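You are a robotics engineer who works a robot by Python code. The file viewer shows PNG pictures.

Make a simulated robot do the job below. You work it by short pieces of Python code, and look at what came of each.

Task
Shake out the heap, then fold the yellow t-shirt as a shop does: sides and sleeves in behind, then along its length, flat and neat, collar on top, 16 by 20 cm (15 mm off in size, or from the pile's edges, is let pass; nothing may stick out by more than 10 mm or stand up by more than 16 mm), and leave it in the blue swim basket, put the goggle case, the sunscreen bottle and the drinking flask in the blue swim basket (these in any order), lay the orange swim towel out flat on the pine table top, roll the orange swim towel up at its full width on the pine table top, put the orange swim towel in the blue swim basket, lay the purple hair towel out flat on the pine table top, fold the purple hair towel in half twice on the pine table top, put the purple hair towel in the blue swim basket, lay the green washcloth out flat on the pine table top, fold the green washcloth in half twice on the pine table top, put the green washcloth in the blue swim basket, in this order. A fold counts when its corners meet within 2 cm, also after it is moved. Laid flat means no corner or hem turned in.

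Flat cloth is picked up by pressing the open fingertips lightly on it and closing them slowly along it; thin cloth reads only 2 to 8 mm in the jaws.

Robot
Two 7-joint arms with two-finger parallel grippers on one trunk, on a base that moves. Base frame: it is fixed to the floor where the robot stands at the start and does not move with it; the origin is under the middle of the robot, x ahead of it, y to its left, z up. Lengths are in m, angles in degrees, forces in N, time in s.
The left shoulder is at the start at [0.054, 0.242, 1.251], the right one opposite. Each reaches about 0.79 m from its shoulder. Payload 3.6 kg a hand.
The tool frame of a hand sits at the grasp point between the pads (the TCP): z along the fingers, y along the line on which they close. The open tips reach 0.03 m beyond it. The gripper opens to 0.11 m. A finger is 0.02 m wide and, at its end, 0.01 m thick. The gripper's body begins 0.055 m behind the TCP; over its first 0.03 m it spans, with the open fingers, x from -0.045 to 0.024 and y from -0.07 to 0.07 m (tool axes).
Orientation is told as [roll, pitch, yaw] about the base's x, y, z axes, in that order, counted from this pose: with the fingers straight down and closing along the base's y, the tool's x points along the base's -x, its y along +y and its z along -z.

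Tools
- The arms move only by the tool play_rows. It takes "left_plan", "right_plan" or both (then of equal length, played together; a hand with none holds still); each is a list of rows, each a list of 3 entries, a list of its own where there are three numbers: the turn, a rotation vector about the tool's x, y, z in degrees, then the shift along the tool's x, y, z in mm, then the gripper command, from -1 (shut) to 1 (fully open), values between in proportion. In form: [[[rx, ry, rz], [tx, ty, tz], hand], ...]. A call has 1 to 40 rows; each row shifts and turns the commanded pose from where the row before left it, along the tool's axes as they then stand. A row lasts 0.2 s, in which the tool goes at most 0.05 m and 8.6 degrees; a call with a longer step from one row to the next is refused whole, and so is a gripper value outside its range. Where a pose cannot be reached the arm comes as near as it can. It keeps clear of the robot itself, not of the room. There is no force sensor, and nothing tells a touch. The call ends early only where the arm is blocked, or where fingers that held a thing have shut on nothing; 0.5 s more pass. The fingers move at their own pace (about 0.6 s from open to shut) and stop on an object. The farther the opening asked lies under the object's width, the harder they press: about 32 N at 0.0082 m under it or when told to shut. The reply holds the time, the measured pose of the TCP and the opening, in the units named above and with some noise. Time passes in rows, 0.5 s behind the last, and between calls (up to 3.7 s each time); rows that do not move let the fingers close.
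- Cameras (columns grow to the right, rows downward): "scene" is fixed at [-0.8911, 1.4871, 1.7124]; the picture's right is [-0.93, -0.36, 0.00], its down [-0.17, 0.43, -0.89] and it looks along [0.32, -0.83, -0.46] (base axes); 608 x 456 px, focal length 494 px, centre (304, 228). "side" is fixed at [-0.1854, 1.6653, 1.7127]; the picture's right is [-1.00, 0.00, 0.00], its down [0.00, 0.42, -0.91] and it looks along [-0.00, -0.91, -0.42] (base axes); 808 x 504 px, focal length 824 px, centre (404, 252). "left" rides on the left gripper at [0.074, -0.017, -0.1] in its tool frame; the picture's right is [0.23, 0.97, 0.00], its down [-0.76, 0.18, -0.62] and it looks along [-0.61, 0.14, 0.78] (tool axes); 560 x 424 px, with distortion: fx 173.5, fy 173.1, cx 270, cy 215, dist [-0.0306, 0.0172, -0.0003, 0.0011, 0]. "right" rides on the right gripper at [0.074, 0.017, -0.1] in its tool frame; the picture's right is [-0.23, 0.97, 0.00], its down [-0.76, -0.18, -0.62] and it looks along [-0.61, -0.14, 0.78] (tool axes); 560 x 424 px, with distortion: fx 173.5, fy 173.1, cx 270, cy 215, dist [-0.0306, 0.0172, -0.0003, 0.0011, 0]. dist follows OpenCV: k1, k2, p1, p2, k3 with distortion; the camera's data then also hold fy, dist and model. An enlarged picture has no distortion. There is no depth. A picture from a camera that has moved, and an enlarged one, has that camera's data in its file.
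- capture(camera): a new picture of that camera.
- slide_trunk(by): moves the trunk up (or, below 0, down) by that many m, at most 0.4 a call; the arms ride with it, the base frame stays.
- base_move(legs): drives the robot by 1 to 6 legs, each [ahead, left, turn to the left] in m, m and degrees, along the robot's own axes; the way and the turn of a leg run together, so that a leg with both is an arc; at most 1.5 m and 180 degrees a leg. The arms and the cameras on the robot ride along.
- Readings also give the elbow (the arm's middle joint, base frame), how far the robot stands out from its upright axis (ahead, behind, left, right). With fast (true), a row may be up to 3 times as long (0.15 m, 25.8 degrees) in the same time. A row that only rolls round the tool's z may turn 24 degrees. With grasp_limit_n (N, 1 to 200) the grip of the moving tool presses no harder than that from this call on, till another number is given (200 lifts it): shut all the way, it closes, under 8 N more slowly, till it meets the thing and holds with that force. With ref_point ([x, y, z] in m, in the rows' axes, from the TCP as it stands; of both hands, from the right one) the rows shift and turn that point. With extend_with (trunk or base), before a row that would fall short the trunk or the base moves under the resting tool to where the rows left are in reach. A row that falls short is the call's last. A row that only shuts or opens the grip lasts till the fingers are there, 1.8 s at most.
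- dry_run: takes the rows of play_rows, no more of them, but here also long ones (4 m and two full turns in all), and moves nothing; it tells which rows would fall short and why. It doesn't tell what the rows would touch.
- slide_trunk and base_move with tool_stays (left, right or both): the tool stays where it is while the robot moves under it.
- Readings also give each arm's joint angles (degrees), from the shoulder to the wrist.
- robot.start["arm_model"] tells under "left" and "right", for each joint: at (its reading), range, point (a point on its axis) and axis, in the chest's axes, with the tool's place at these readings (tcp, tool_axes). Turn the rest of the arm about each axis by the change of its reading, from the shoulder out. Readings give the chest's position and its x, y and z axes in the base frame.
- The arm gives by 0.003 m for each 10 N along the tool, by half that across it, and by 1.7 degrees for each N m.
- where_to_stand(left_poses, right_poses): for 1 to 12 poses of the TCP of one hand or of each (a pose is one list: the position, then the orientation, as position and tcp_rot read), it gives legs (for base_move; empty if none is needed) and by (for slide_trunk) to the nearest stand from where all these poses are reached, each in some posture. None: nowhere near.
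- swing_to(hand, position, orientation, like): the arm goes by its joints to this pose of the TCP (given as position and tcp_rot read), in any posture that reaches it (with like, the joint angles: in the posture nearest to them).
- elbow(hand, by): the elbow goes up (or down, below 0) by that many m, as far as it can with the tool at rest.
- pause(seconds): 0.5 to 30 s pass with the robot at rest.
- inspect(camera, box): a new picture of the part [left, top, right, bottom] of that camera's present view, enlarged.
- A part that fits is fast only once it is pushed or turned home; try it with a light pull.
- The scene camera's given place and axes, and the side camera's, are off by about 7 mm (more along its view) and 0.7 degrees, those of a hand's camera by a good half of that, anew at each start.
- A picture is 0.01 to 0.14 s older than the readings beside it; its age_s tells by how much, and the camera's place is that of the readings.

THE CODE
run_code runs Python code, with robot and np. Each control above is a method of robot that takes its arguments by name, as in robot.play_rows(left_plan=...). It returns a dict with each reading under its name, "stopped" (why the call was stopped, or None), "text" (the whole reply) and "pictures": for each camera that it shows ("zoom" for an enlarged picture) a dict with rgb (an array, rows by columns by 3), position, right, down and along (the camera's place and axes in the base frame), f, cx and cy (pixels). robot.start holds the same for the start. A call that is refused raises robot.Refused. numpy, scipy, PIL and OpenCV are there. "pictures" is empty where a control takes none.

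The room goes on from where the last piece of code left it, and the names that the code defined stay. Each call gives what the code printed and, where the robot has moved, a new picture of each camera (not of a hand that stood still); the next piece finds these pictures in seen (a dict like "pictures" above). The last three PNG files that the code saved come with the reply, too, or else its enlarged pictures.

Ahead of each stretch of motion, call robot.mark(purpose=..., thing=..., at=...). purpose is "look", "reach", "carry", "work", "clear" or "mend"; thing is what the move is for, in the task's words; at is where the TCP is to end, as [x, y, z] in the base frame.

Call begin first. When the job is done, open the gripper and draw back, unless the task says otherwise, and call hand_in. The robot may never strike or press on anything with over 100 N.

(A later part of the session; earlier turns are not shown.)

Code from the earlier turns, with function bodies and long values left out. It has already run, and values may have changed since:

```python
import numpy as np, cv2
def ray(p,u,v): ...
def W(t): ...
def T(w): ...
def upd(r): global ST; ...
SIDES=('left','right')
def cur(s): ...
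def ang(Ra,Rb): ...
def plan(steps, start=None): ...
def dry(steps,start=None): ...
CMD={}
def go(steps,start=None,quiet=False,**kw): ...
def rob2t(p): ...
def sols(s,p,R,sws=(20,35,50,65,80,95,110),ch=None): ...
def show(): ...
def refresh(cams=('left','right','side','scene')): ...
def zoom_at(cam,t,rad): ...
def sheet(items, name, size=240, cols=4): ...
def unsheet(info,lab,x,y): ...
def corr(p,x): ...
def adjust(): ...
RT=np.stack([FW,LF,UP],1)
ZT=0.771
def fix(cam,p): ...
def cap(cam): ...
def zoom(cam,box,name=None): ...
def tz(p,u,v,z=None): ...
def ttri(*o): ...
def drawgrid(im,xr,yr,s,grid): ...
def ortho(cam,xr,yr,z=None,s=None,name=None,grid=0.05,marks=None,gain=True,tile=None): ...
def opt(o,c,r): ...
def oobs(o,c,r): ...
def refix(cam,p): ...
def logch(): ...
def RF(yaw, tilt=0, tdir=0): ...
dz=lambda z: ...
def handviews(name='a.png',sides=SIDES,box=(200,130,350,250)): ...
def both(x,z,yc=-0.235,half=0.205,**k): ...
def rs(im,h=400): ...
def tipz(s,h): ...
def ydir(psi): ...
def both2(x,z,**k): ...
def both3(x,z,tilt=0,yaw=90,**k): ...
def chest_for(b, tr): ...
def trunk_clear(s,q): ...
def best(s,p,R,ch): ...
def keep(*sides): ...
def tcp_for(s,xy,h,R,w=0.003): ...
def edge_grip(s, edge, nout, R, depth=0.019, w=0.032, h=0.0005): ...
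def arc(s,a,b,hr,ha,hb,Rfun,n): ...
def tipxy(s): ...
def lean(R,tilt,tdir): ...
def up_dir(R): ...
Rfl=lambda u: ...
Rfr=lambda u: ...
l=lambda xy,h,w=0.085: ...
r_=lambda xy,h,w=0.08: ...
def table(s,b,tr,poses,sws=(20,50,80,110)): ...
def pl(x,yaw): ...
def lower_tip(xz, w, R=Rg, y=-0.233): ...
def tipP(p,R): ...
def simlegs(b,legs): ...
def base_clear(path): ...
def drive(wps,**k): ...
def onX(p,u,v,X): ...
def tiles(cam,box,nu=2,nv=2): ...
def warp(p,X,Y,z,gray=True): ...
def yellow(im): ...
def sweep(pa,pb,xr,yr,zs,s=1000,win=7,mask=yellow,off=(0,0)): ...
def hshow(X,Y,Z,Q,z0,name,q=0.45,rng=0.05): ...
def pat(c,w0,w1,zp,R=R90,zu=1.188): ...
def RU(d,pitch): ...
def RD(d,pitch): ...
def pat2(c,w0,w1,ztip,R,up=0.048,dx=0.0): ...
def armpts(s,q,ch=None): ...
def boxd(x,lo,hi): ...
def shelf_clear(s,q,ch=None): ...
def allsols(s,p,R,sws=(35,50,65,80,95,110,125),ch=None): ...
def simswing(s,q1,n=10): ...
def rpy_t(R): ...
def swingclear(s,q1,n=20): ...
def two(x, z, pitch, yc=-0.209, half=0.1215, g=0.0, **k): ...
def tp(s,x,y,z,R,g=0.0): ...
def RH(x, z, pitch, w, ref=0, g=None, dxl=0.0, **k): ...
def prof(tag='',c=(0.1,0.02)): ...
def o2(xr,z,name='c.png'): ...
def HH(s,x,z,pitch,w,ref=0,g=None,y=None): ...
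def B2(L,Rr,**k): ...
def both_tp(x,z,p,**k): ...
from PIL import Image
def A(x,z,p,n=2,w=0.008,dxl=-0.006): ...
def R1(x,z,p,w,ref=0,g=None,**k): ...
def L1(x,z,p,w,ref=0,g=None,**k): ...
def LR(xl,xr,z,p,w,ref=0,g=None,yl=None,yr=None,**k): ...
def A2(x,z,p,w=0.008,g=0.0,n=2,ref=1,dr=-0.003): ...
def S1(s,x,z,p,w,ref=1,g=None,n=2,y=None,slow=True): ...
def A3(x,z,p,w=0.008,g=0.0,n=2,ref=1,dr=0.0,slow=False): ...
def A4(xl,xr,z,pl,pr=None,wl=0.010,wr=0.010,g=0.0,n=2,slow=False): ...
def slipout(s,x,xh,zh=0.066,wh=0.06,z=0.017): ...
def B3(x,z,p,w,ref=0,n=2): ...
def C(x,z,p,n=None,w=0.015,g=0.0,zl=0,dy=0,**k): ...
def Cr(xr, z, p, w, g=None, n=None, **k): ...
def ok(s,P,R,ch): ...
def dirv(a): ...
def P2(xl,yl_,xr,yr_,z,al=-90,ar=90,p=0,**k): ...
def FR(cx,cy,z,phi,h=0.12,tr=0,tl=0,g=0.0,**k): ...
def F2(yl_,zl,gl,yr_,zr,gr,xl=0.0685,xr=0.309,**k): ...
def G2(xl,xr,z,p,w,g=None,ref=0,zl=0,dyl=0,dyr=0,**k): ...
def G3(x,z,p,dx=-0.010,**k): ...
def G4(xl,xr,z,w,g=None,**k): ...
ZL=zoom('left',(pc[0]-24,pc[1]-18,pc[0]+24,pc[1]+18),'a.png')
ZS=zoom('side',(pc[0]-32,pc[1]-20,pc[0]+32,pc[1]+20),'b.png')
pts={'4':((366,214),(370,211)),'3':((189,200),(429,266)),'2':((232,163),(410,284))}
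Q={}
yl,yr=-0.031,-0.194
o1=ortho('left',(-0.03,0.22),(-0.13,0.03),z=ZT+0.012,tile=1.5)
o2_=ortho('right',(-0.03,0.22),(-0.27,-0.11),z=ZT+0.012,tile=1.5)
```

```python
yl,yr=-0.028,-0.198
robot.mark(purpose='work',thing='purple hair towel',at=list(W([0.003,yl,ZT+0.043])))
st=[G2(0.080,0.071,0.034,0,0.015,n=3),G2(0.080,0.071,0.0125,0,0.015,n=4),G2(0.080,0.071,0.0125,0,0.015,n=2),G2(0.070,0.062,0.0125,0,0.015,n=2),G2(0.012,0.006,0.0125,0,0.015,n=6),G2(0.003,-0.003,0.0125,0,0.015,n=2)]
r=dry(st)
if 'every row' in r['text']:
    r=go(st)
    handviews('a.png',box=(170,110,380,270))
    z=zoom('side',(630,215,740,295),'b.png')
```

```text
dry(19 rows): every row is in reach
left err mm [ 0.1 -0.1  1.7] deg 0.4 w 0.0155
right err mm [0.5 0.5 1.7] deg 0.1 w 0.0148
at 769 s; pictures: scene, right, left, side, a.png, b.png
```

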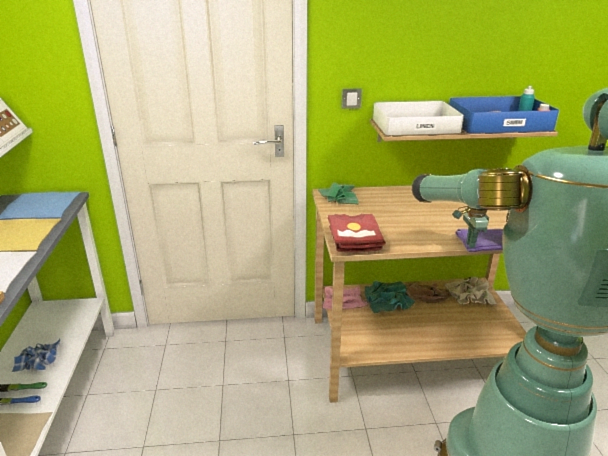

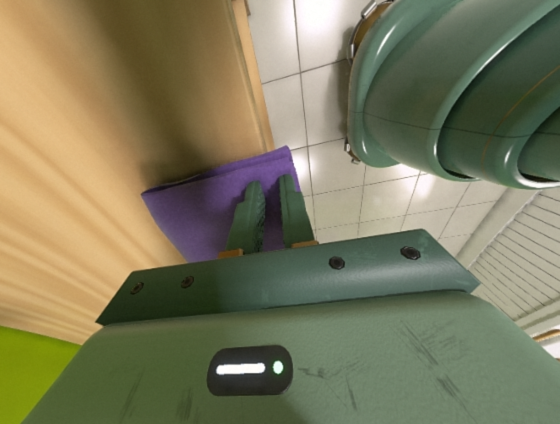

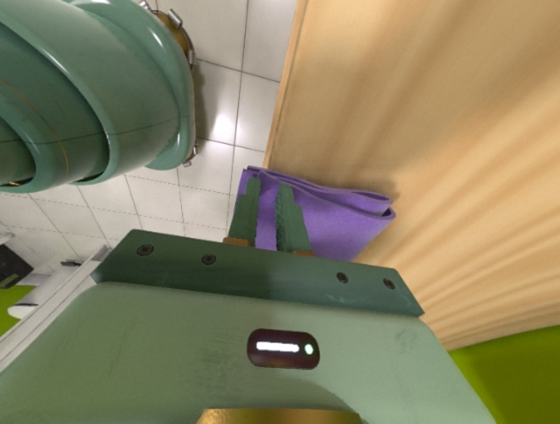

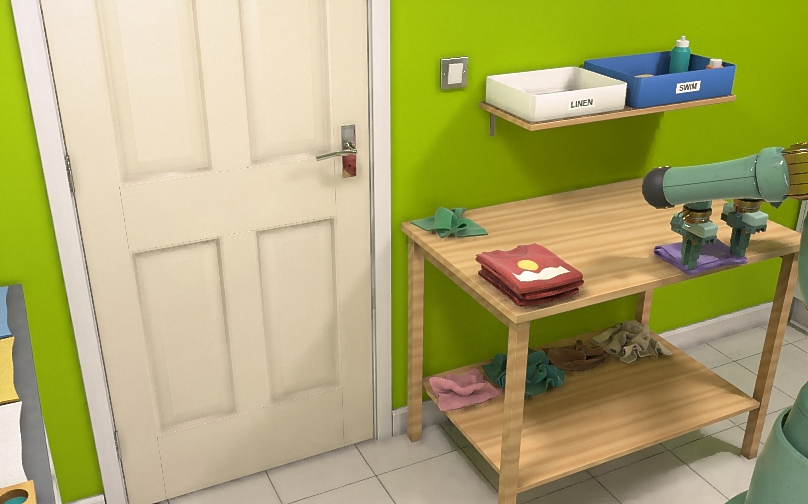

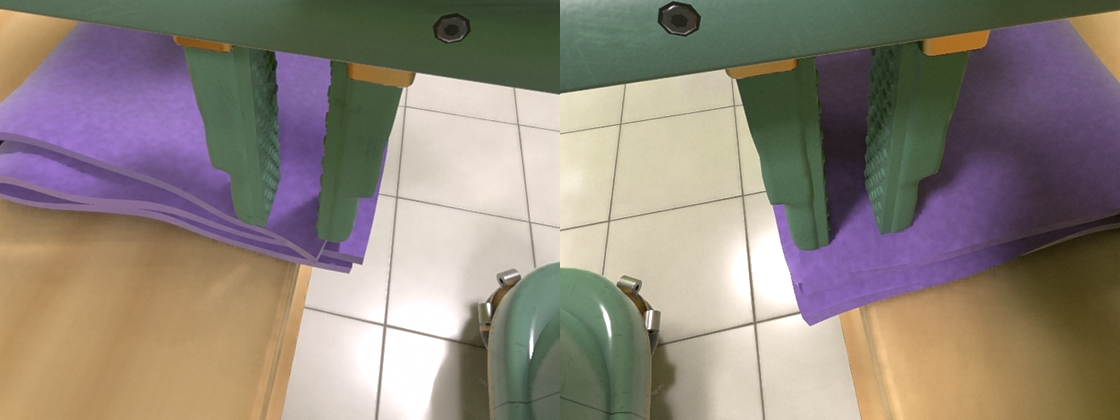

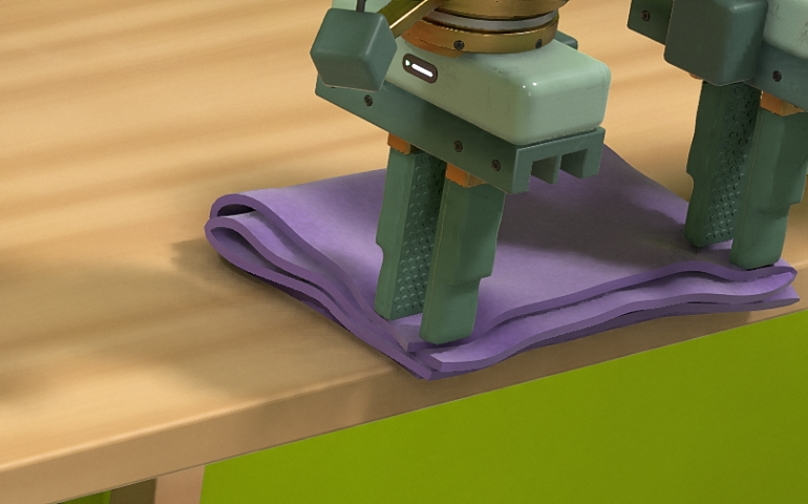

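```python
def G5(x,z,p,w,g=None,dx=-0.002,**k): return G2(x,x+dx,z,p,w,g=g,ref=-1,**k)
robot.mark(purpose='reach',thing='purple hair towel',at=list(W([-0.007,yl,ZT+0.027])))
yl,yr=-0.029,-0.196
st=[G2(0.003,-0.003,0.036,0,0.016,n=2),G5(-0.042,0.036,12,0.06,n=3),G5(-0.052,0.002,35,0.074,n=4),G5(-0.038,-0.019,55,0.074,n=3),G5(-0.003,-0.019,57,0.074,n=3)]
r=dry(st,start=keep())
if 'every row' in r['text']:
    r=go(st,start=keep())
    handviews('a.png',box=(170,110,380,270))
    z=zoom('side',(630,215,740,295),'b.png');show()
```

```text
dry(15 rows): every row is in reach
left err mm [-0.1  0.   0.9] deg 0.2 w 0.0738
right err mm [0.2 0.5 0.3] deg 0.2 w 0.0742
t 772.3 base [-0.4669 -0.1103 -0.05  ] chest [-0.4229 -0.1124  1.2017] pitch 7.7 [-0.314, 0.449]
left [-0.0081 -0.029   0.8037] z [ 0.84 -0.   -0.54] y [0.54 0.   0.84] w 0.0738 q [  66.   24. -113.  106.   23. -101.   54.] elb [-0.16  0.23  1.03]
right [-0.0098 -0.1955  0.7977] z [ 0.84  0.   -0.54] y [-0.54  0.   -0.84] w 0.0742 q [  64.   24. -112.  105.   21. -100.   52.] elb [-0.16 -0.46  1.03]
at 772 s; pictures: scene, right, left, side, a.png, b.png
```

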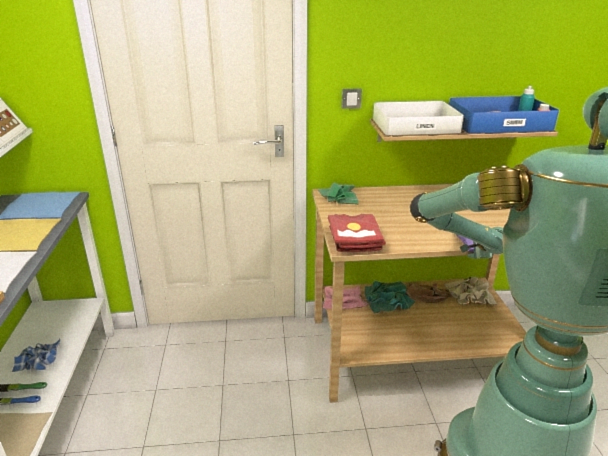

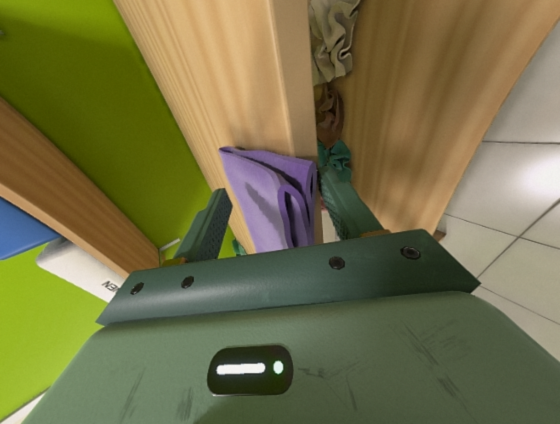

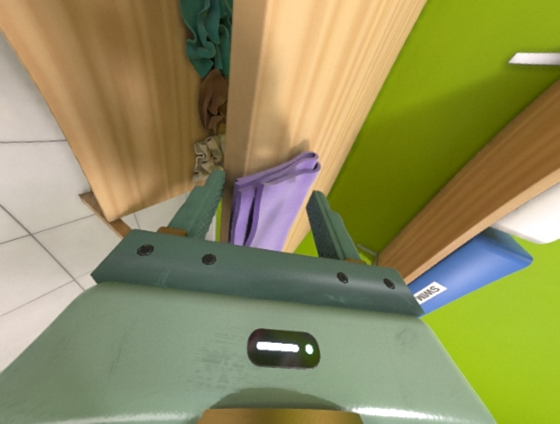

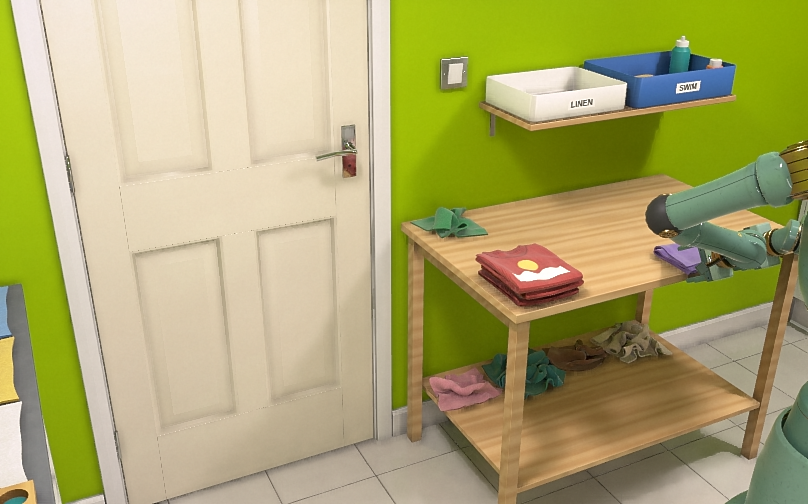

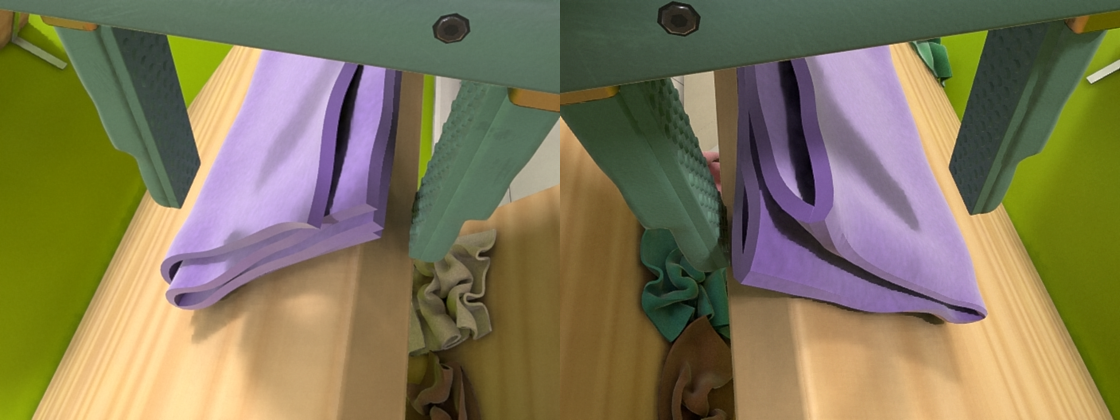

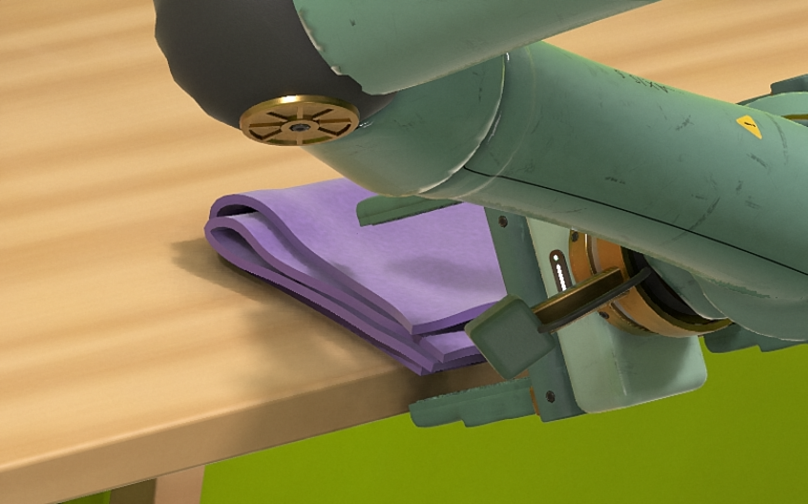

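```python
st=[G5(-0.0025,-0.006,57,0.05,n=2,slow=True),G5(-0.001,0.004,55,0.025,n=3,slow=True),G5(0.0,0.008,27,0.020,n=5,slow=True),G5(0.004,0.010,27,0.014,g=0.0,n=2,slow=True)]
r=go(st,start=keep())
handviews('a.png',box=(200,130,350,250))
z=zoom('side',(630,215,740,295),'b.png')
```

```text
left err mm [-1.3 -0.1  1.5] deg 0.2 w 0.0097
right err mm [-0.4  0.3  1.3] deg 0.4 w 0.0101
at 776 s; pictures: scene, right, left, side, a.png, b.png
```

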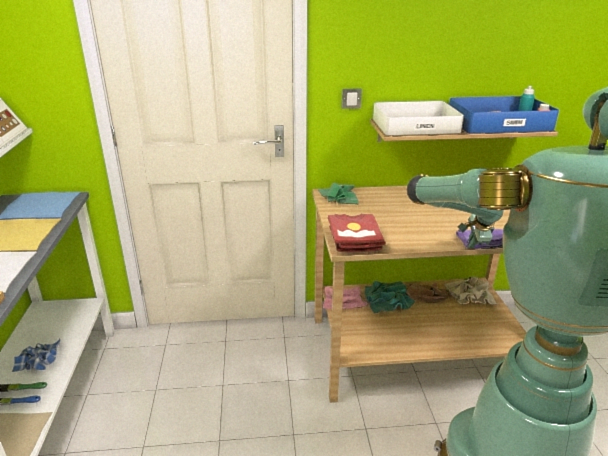

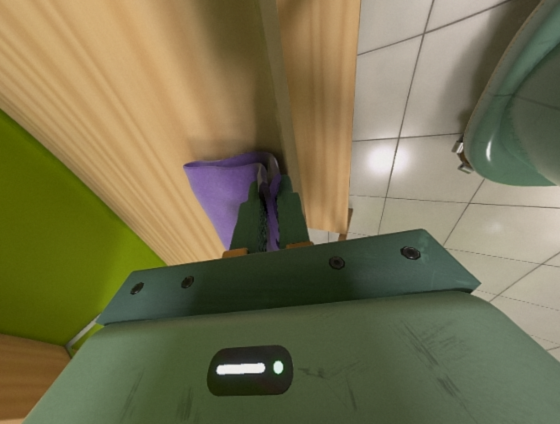

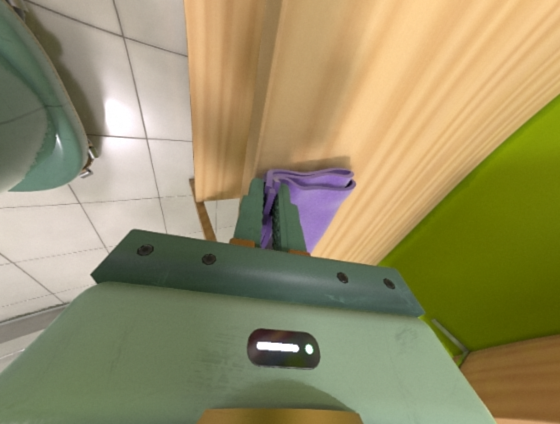

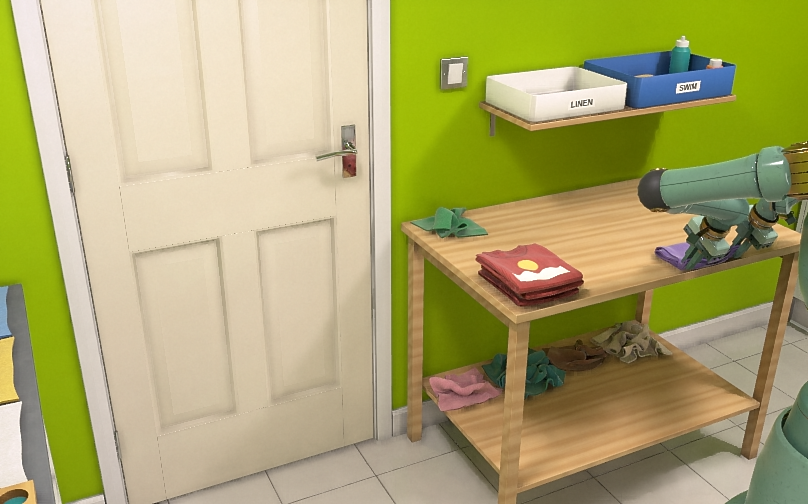

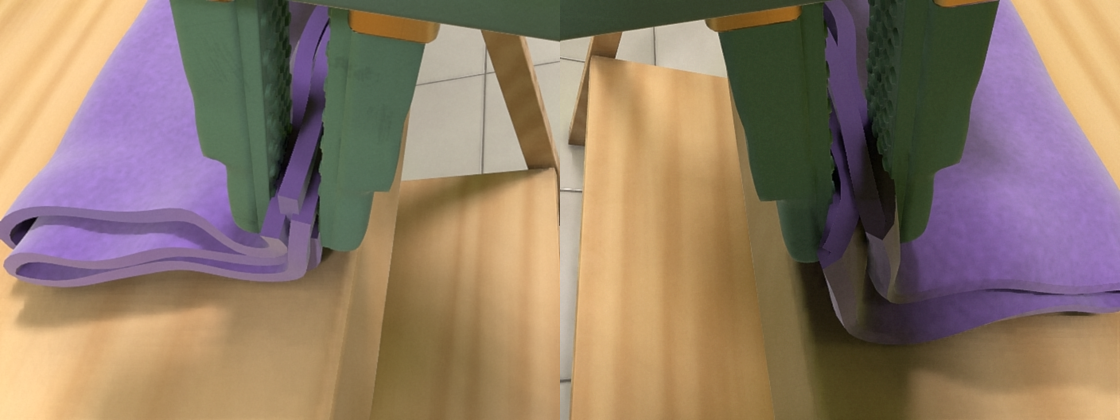

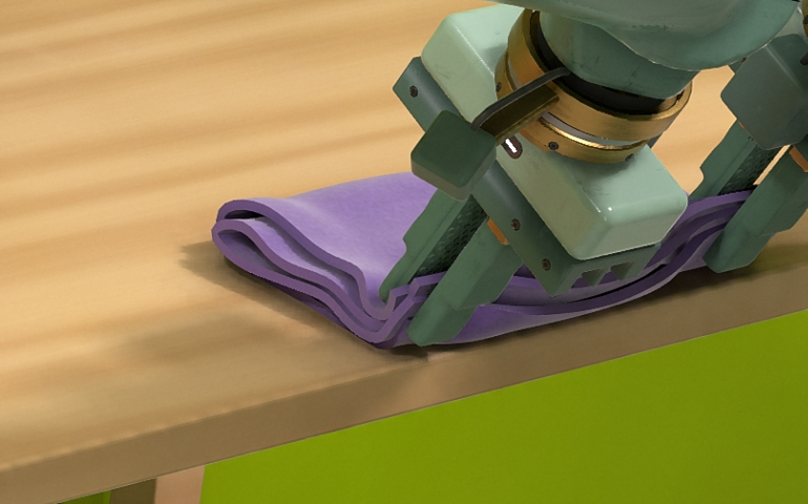

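```python
handviews('a.png',box=(245,160,300,205))
z=zoom('side',(680,245,720,270),'b.png')
```

```text
at 776 s; pictures: a.png, b.png
```

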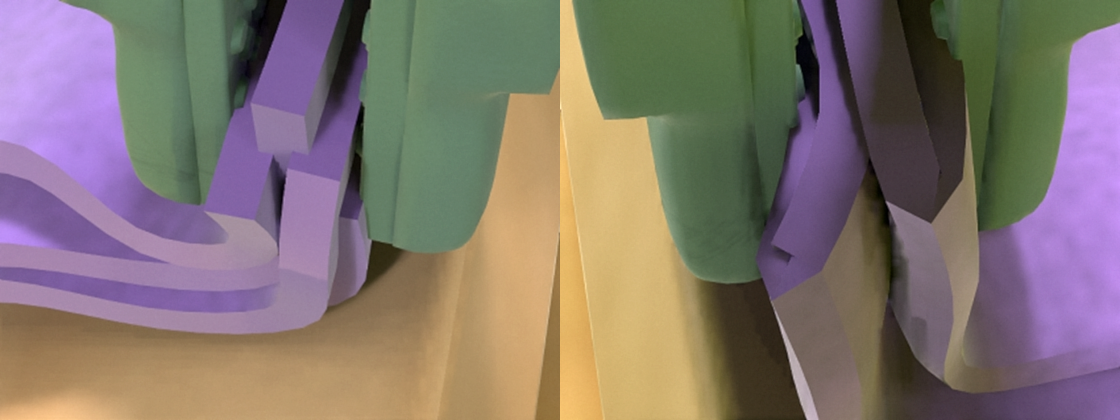

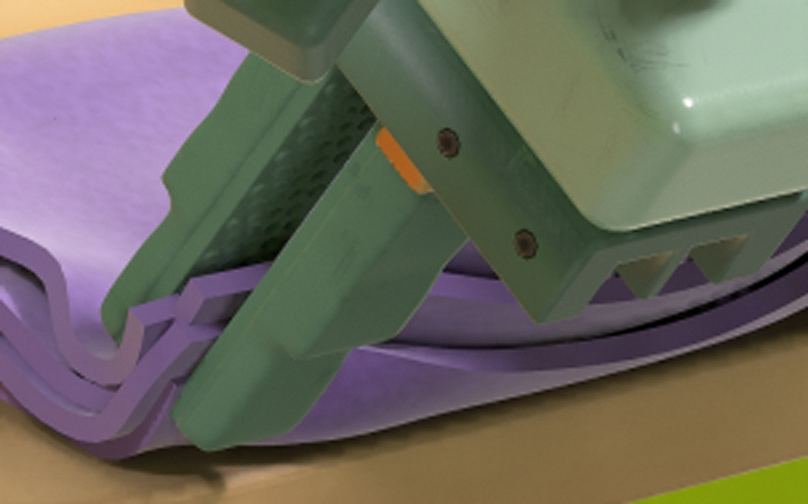

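```python
robot.mark(purpose='carry',thing='purple hair towel',at=list(W([0.49,-0.19,1.17])))
def G6(x,z,p,**k): return G2(x,x-0.002,z,p,0.010,g=0.0,ref=0,**k)
st=[G6(0.018,0.04,30,n=3),G6(0.045,0.10,35,n=3),G6(0.06,0.17,42,n=3)]
r=dry(st,start=keep())
if 'every row' in r['text']:
    r=go(st,start=keep())
    handviews('a.png',box=(170,100,380,260))
    z=zoom('side',(610,150,770,270),'b.png');show()
```

```text
dry(9 rows): every row is in reach
left err mm [-1.1  0.4  1.2] deg 0.1 w 0.009
right err mm [-0.2 -0.1  1.6] deg 0.2 w 0.0101
t 778.0 base [-0.4669 -0.1103 -0.05  ] chest [-0.4227 -0.1123  1.2013] pitch 7.8 [-0.314, 0.449]
left [ 0.0388 -0.0286  0.9679] z [ 0.67  0.   -0.74] y [0.74 0.   0.67] w 0.009 q [  91.   29. -100.  117.   67. -100.   37.] elb [-0.12  0.25  1.16]
right [ 0.0377 -0.1961  0.9629] z [ 0.67 -0.   -0.74] y [-0.74  0.   -0.67] w 0.0101 q [  88.   29.  -98.  117.   66. -102.   36.] elb [-0.12 -0.48  1.15]
at 778 s; pictures: scene, right, left, side, a.png, b.png
```

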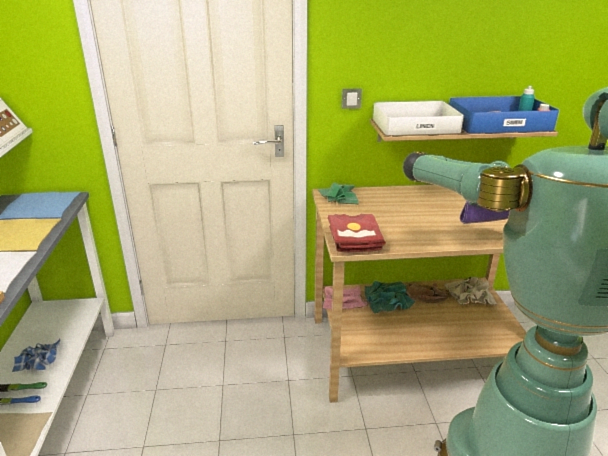

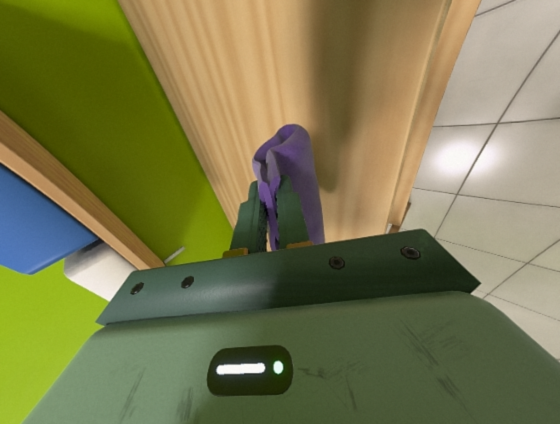

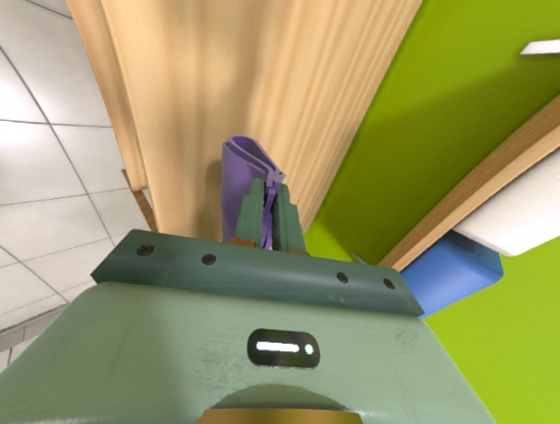

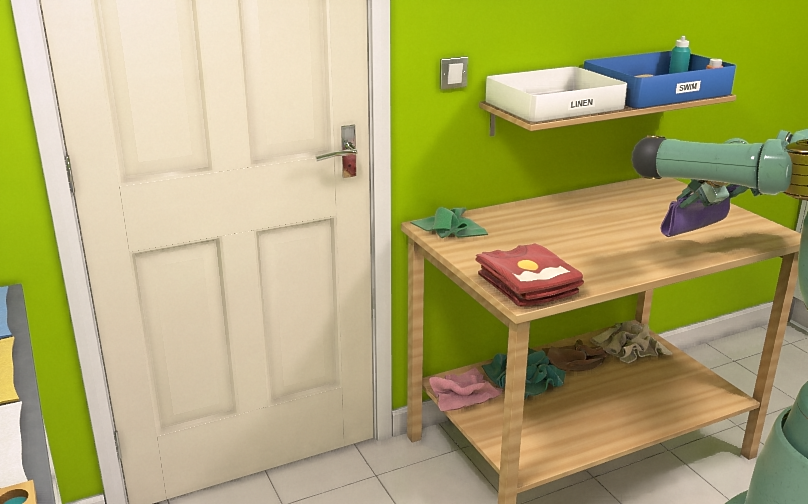

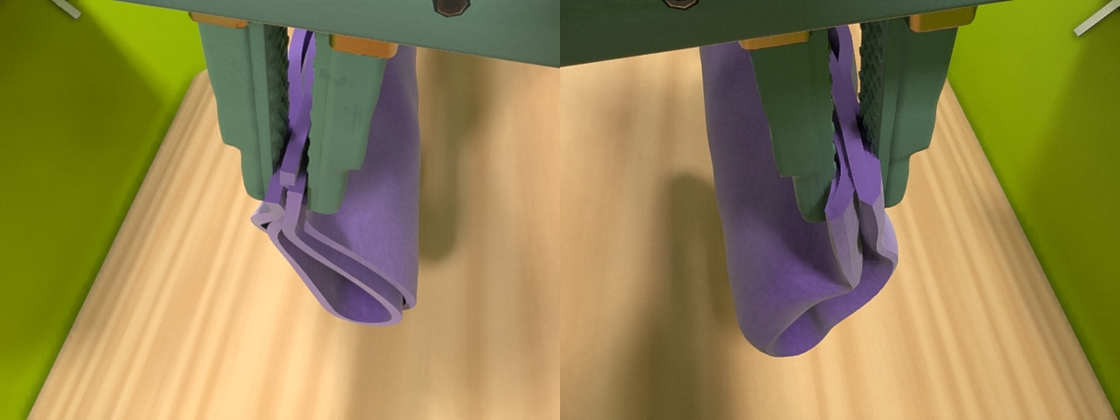

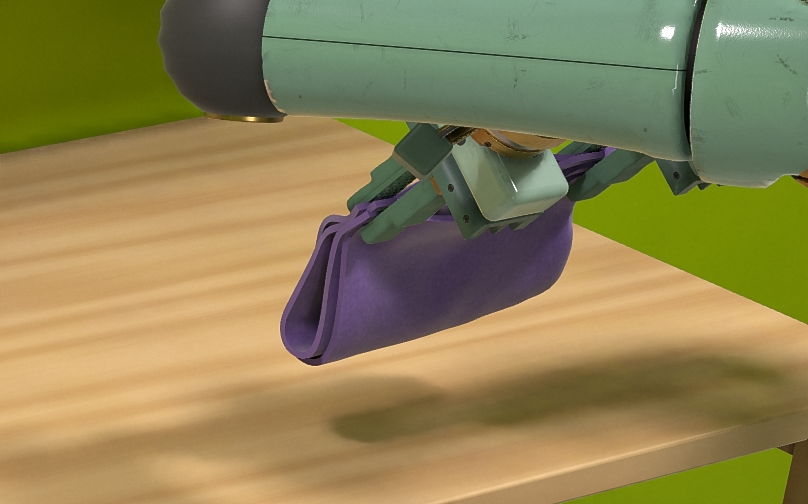

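```python
def onY(p,u,v,y):
    o,d=ray(p,u,v);o=T(o);d=RT.T@d;t=(y-o[1])/d[1];return o+t*d
for uv in ((282,325),(300,357),(325,345),(365,240)): print(uv,onY(z,*uv,-0.016).round(3))
for cz in (1.30,1.35,1.40):
    ch=chest_for((-0.25,-0.26,0),cz)
    for s,y in (('left',-0.177),('right',-0.344)):
        out=[]
        for x,zz,p in ((0.28,1.33,55),(0.40,1.335,60),(0.55,1.27,60),(0.55,1.235,60),(0.52,1.21,50),(0.497,1.18,38),(0.486,1.158,32),(0.486,1.158,29),(0.45,1.25,35)):
            P,R,_=HH(s,x,zz-ZT,p,0.01,y=y)
            q=ok(s,P,R,ch);out.append(None if q is None else (q[0],round(q[1])))
        print(cz,s,out)
```

```text
(282, 325) [ 0.104 -0.016  0.858]
(300, 357) [ 0.084 -0.016  0.844]
(325, 345) [ 0.065 -0.016  0.86 ]
(365, 240) [ 0.046 -0.016  0.937]
1.3 left [(95, 31), (110, 46), (95, 23), (95, 25), (95, 27), (95, 24), (95, 20), None, (95, 31)]
1.3 right [(95, 30), (110, 46), (95, 24), (95, 25), (95, 28), (95, 24), (80, 20), None, (95, 31)]
1.35 left [(80, 28), (95, 46), (95, 22), (80, 22), (95, 26), (80, 21), None, None, (95, 31)]
1.35 right [(80, 27), (95, 46), (80, 22), (95, 23), (95, 26), (80, 21), None, None, (95, 32)]
1.4 left [(80, 27), (95, 46), (80, 16), None, (95, 22), None, None, None, (95, 31)]
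1.4 right [(65, 26), (95, 47), (65, 16), None, (80, 21), None, None, None, (95, 31)]
at 778 s; pictures: none, as the robot has not moved
```

```python
r=upd(robot.slide_trunk(by=0.10))
for s in SIDES: CMD[s]=cur(s)
st=[G6(0.065,1.20-ZT,50,n=6),G6(0.075,1.33-ZT,58,n=5)]
r=dry(st)
if 'every row' in r['text']:
    r=go(st)
    r=drive([[-0.252,-0.259,0]])
    for s in SIDES: CMD[s]=cur(s)
    z=zoom('side',(570,0,790,140),'b.png')
    handviews('a.png',box=(130,60,420,280))
```

```text
dry(11 rows): every row is in reach
left err mm [ 0.4 -0.6  1.6] deg 0.2 w 0.009
right err mm [ 1.1 -0.   2.3] deg 0.2 w 0.0097
clearance 0.027
t 786.4 base [-0.2626 -0.2631 -0.25  ] chest [-0.2373 -0.2637  1.3004] pitch 3.7 [-0.414, 0.349]
left [ 0.261  -0.1837  1.3513] z [ 0.85 -0.01 -0.53] y [ 0.53 -0.    0.85] w 0.009 q [ 103.   26.  -70.  112.   90. -123.   27.] elb [0.07 0.09 1.35]
right [ 0.2583 -0.3508  1.3454] z [ 0.85 -0.   -0.53] y [-0.53  0.   -0.85] w 0.0097 q [ 100.   26.  -68.  113.   90. -126.   28.] elb [ 0.07 -0.62  1.34]
at 787 s; pictures: scene, right, left, side, b.png, a.png
```

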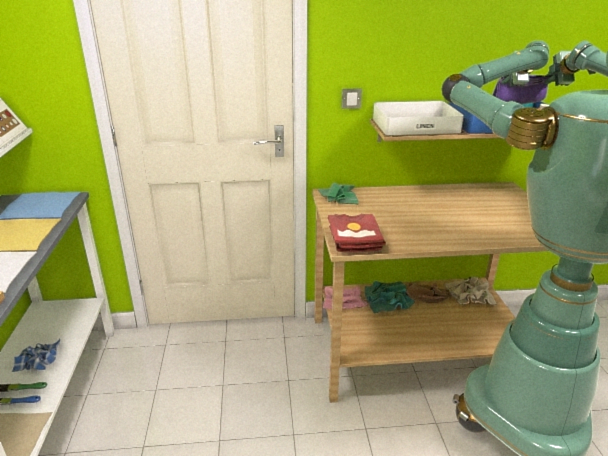

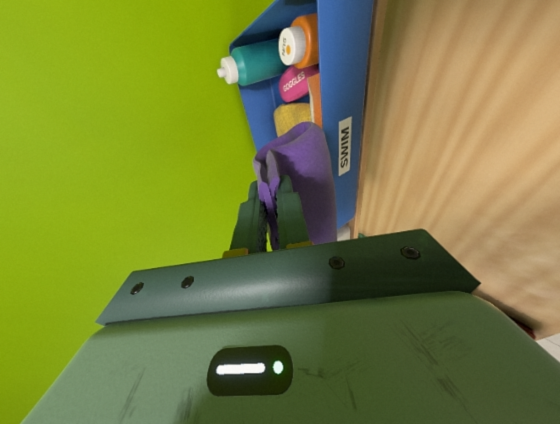

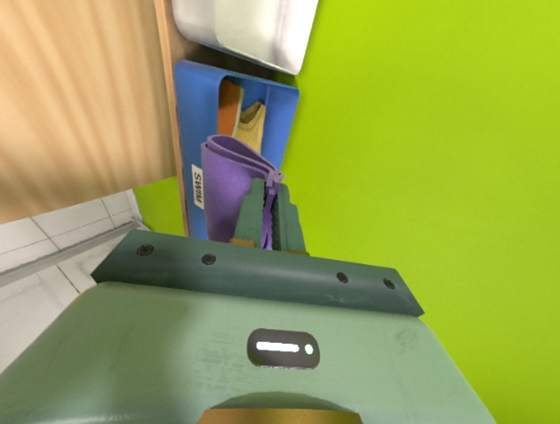

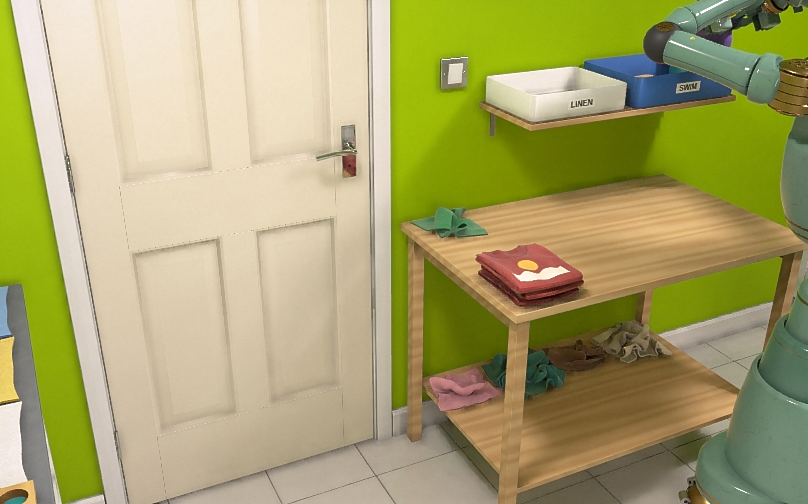

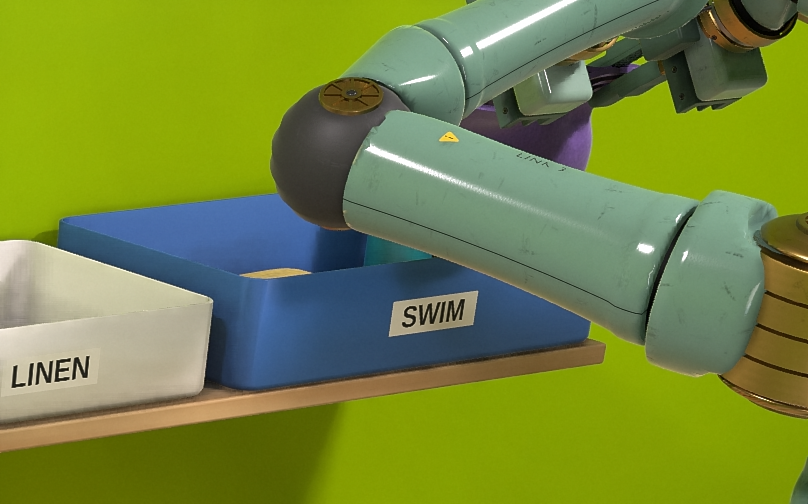

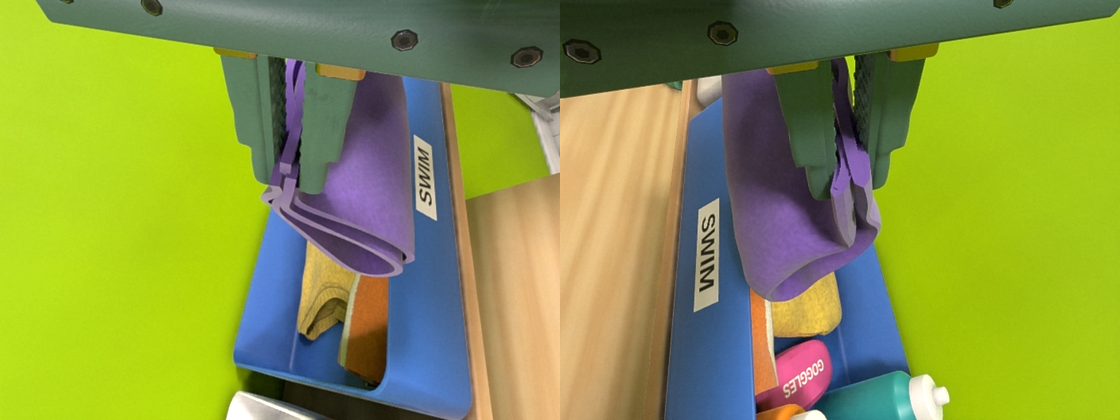

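```python
yl,yr=-0.177,-0.3445
def G7(x,z,p,w=0.010,g=0.0,ref=0,**k): return G2(x,x-0.002,z-ZT,p,w,g=g,ref=ref,**k)
st1=[G7(0.42,1.33,60,n=5),G7(0.52,1.31,63,n=4),G7(0.562,1.275,65,n=3),G7(0.568,1.245,65,n=3)]
st2=[G7(0.548,1.222,58,n=3),G7(0.52,1.202,48,n=3),G7(0.498,1.18,38,n=3),G7(0.486,1.158,32,n=3)]
r=dry(st1+st2)
```

```text
dry(27 rows): left hand would fall short: row 15 (row 15: the arm is stretched; short by 0.01 m and 0.0 degrees; the last pose is in reach with the trunk moved by -0.05 m; with extend_with the robot looks for a place from which the rows are in reach)
right hand would fall short: row 15 (row 15: the arm is stretched; short by 0.01 m and 0.0 degrees; the last pose is in reach with the trunk moved by -0.05 m; with extend_with the robot looks for a place from which the rows are in reach)
at 787 s; pictures: scene, side
```

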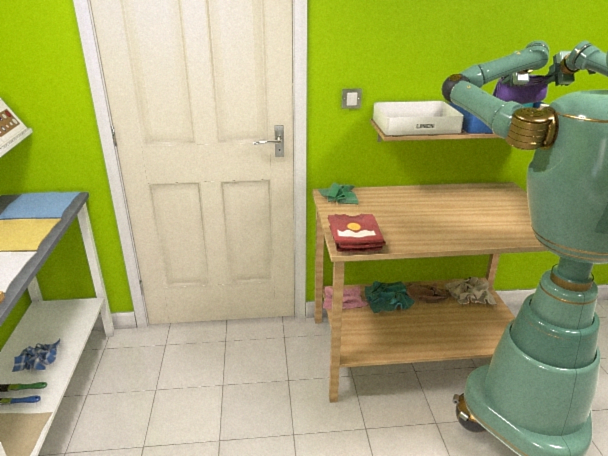

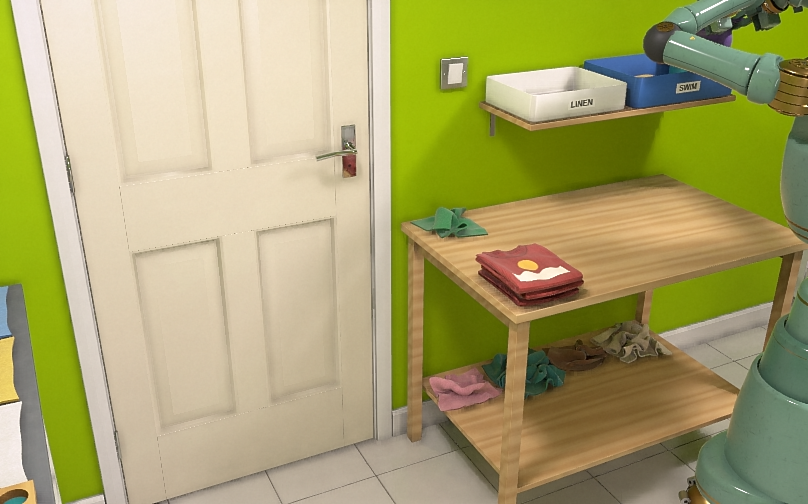

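```python
r=drive([[-0.246,-0.261,0]])
for s in SIDES: CMD[s]=cur(s)
r=dry(st1+st2)
if 'every row' in r['text']:
    r=go(st1[:3])
    z=zoom('side',(570,0,790,140),'b.png')
    handviews('a.png',box=(130,60,420,280));show()
```

```text
clearance 0.021
t 788.7 base [-0.2445 -0.2613 -0.05  ] chest [-0.2194 -0.2612  1.3003] pitch 3.8 [-0.414, 0.349]
left [ 0.2787 -0.1785  1.3504] z [ 0.85 -0.   -0.53] y [0.53 0.   0.85] w 0.009 q [ 103.   26.  -70.  112.   90. -123.   27.] elb [0.09 0.09 1.35]
right [ 0.2766 -0.3453  1.3447] z [ 0.85  0.   -0.53] y [-0.53 -0.   -0.85] w 0.0097 q [ 100.   26.  -68.  112.   90. -126.   28.] elb [ 0.09 -0.61  1.34]
dry(27 rows): every row is in reach
left err mm [-2.2 -0.   0.1] deg 0.2 w 0.009
right err mm [-1.5 -0.7  0.2] deg 0.3 w 0.0097
t 791.8 base [-0.2445 -0.2613 -0.05  ] chest [-0.2208 -0.2614  1.3005] pitch 3.7 [-0.414, 0.349]
left [ 0.5327 -0.177   1.2912] z [ 0.91  0.   -0.42] y [0.42 0.   0.91] w 0.009 q [ 95.   2. -72.  38.  50. -59. -28.] elb [ 0.11 -0.04  1.32]
right [ 0.5313 -0.3452  1.2859] z [ 0.91 -0.   -0.42] y [-0.42 -0.   -0.91] w 0.0097 q [ 94.   2. -70.  38.  48. -60. -28.] elb [ 0.11 -0.48  1.31]
at 792 s; pictures: scene, right, left, side, b.png, a.png
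```

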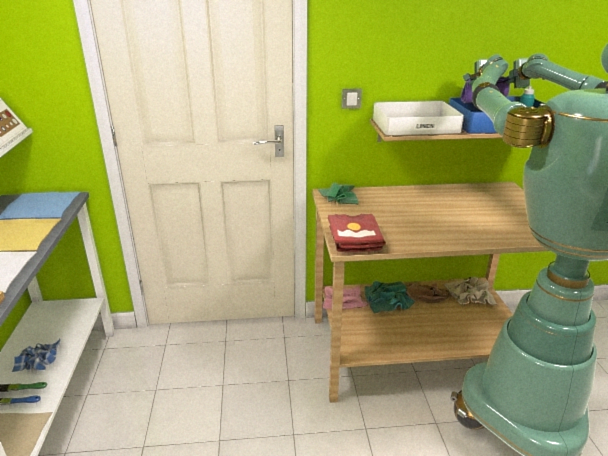

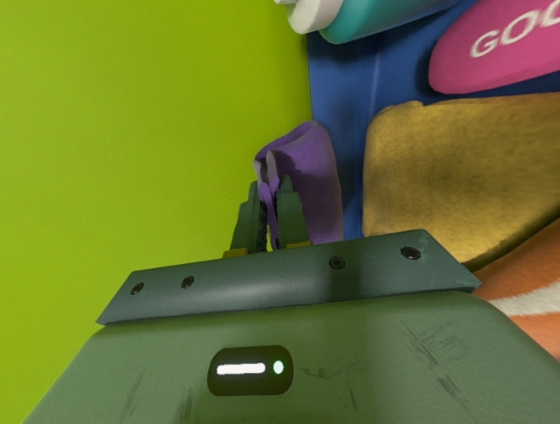

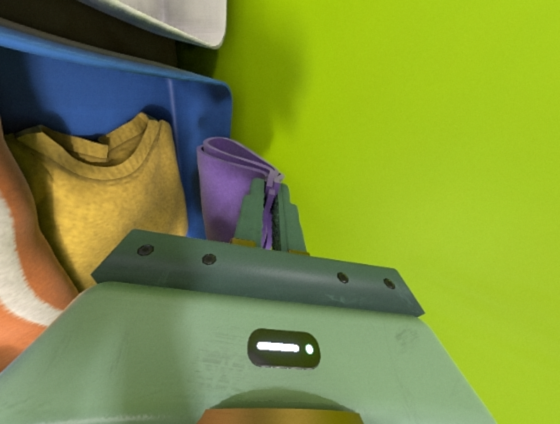

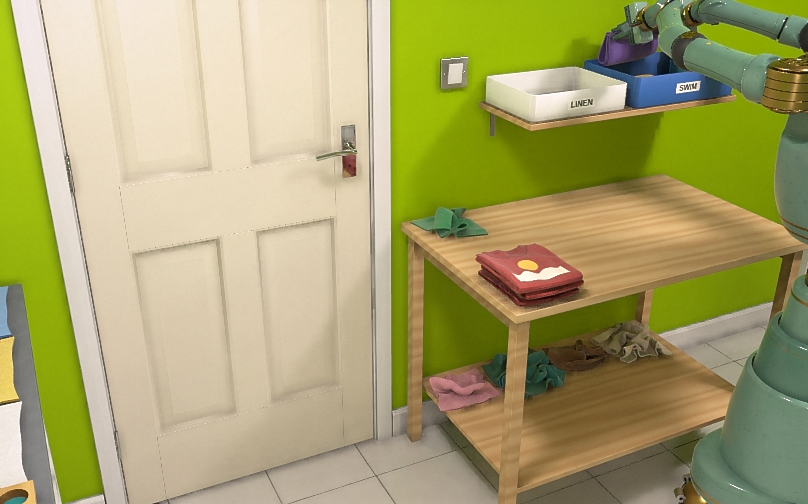

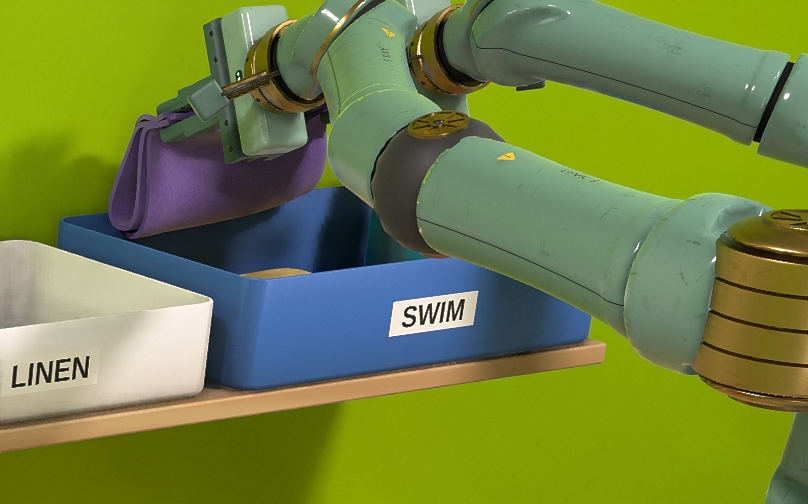

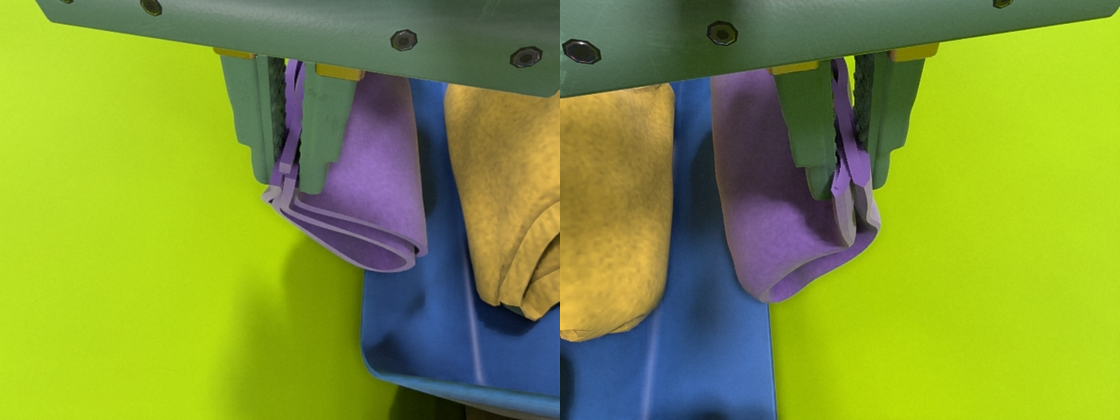

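```python
for uv in ((110,215),(128,236),(143,215),(160,138)): print(uv,onY(z,*uv,-0.163).round(3))
print('rim corner',tz(z,62,218,1.191).round(3))
pl=cap('left');pr=cap('right')
for uv in ((207,139),(200,143),(222,138),(240,143)): print('L',uv,onY(pl,*uv,-0.163).round(3))
for uv in ((315,121),(328,135),(300,126)): print('R',uv,onY(pr,*uv,-0.372).round(3))
o1=ortho('left',(0.40,0.65),(-0.30,-0.10),z=1.13,tile=1.5,s=2800)
o2_=ortho('right',(0.40,0.65),(-0.45,-0.25),z=1.13,tile=1.5,s=2800)
Image.fromarray(np.concatenate([drawgrid(o['im'].copy(),o['xr'],o['yr'],o['s'],0.05) for o in (o1,o2_)],1)).save('c.png')
```

```text
(110, 215) [ 0.609 -0.163  1.192]
(128, 236) [ 0.583 -0.163  1.179]
(143, 215) [ 0.567 -0.163  1.2  ]
(160, 138) [ 0.556 -0.163  1.265]
rim corner [ 0.619 -0.121  1.191]
L (207, 139) [ 0.582 -0.163  1.189]
L (200, 143) [ 0.567 -0.163  1.194]
L (222, 138) [ 0.599 -0.163  1.194]
L (240, 143) [ 0.605 -0.163  1.214]
R (315, 121) [ 0.604 -0.372  1.198]
R (328, 135) [ 0.554 -0.372  1.222]
R (300, 126) [ 0.605 -0.372  1.215]
None left scale 2800 cam at [ 0.434 -0.101  1.314]
None right scale 2800 cam at [ 0.44  -0.415  1.315]
at 792 s; pictures: c.png
```

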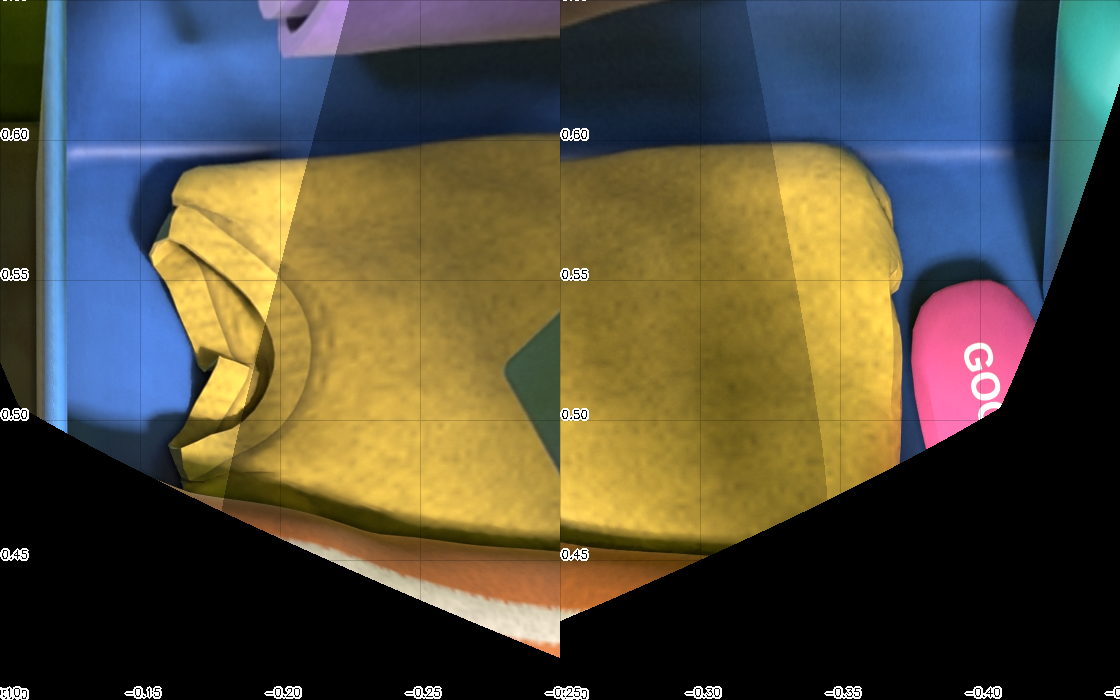

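```python
st=[G7(0.574,1.247,66,n=2),G7(0.570,1.222,63,n=3),G7(0.545,1.208,54,n=3),G7(0.515,1.19,44,n=3),G7(0.496,1.173,36,n=3),G7(0.488,1.160,32,n=2)]
r=dry(st,start=keep())
if 'every row' in r['text']:
    r=go(st,start=keep())
    z=zoom('side',(570,0,790,140),'b.png')
    handviews('a.png',box=(130,60,420,280));show()
```

```text
dry(16 rows): every row is in reach
left err mm [-0.7  0.5  1.1] deg 0.1 w 0.009
right err mm [-0.7 -0.5  0.8] deg 0.1 w 0.0097
t 796.6 base [-0.2445 -0.2613 -0.05  ] chest [-0.2204 -0.2614  1.3004] pitch 3.8 [-0.414, 0.349]
left [ 0.4714 -0.1765  1.1899] z [ 0.53 -0.   -0.85] y [0.85 0.   0.53] w 0.009 q [ 92.  -2. -61.  31.  74. -89. -34.] elb [ 0.11 -0.06  1.3 ]
right [ 0.4694 -0.345   1.1842] z [ 0.53  0.   -0.85] y [-0.85  0.   -0.53] w 0.0097 q [ 90.  -2. -59.  32.  72. -89. -33.] elb [ 0.11 -0.47  1.3 ]
at 797 s; pictures: scene, right, left, side, b.png, a.png
```

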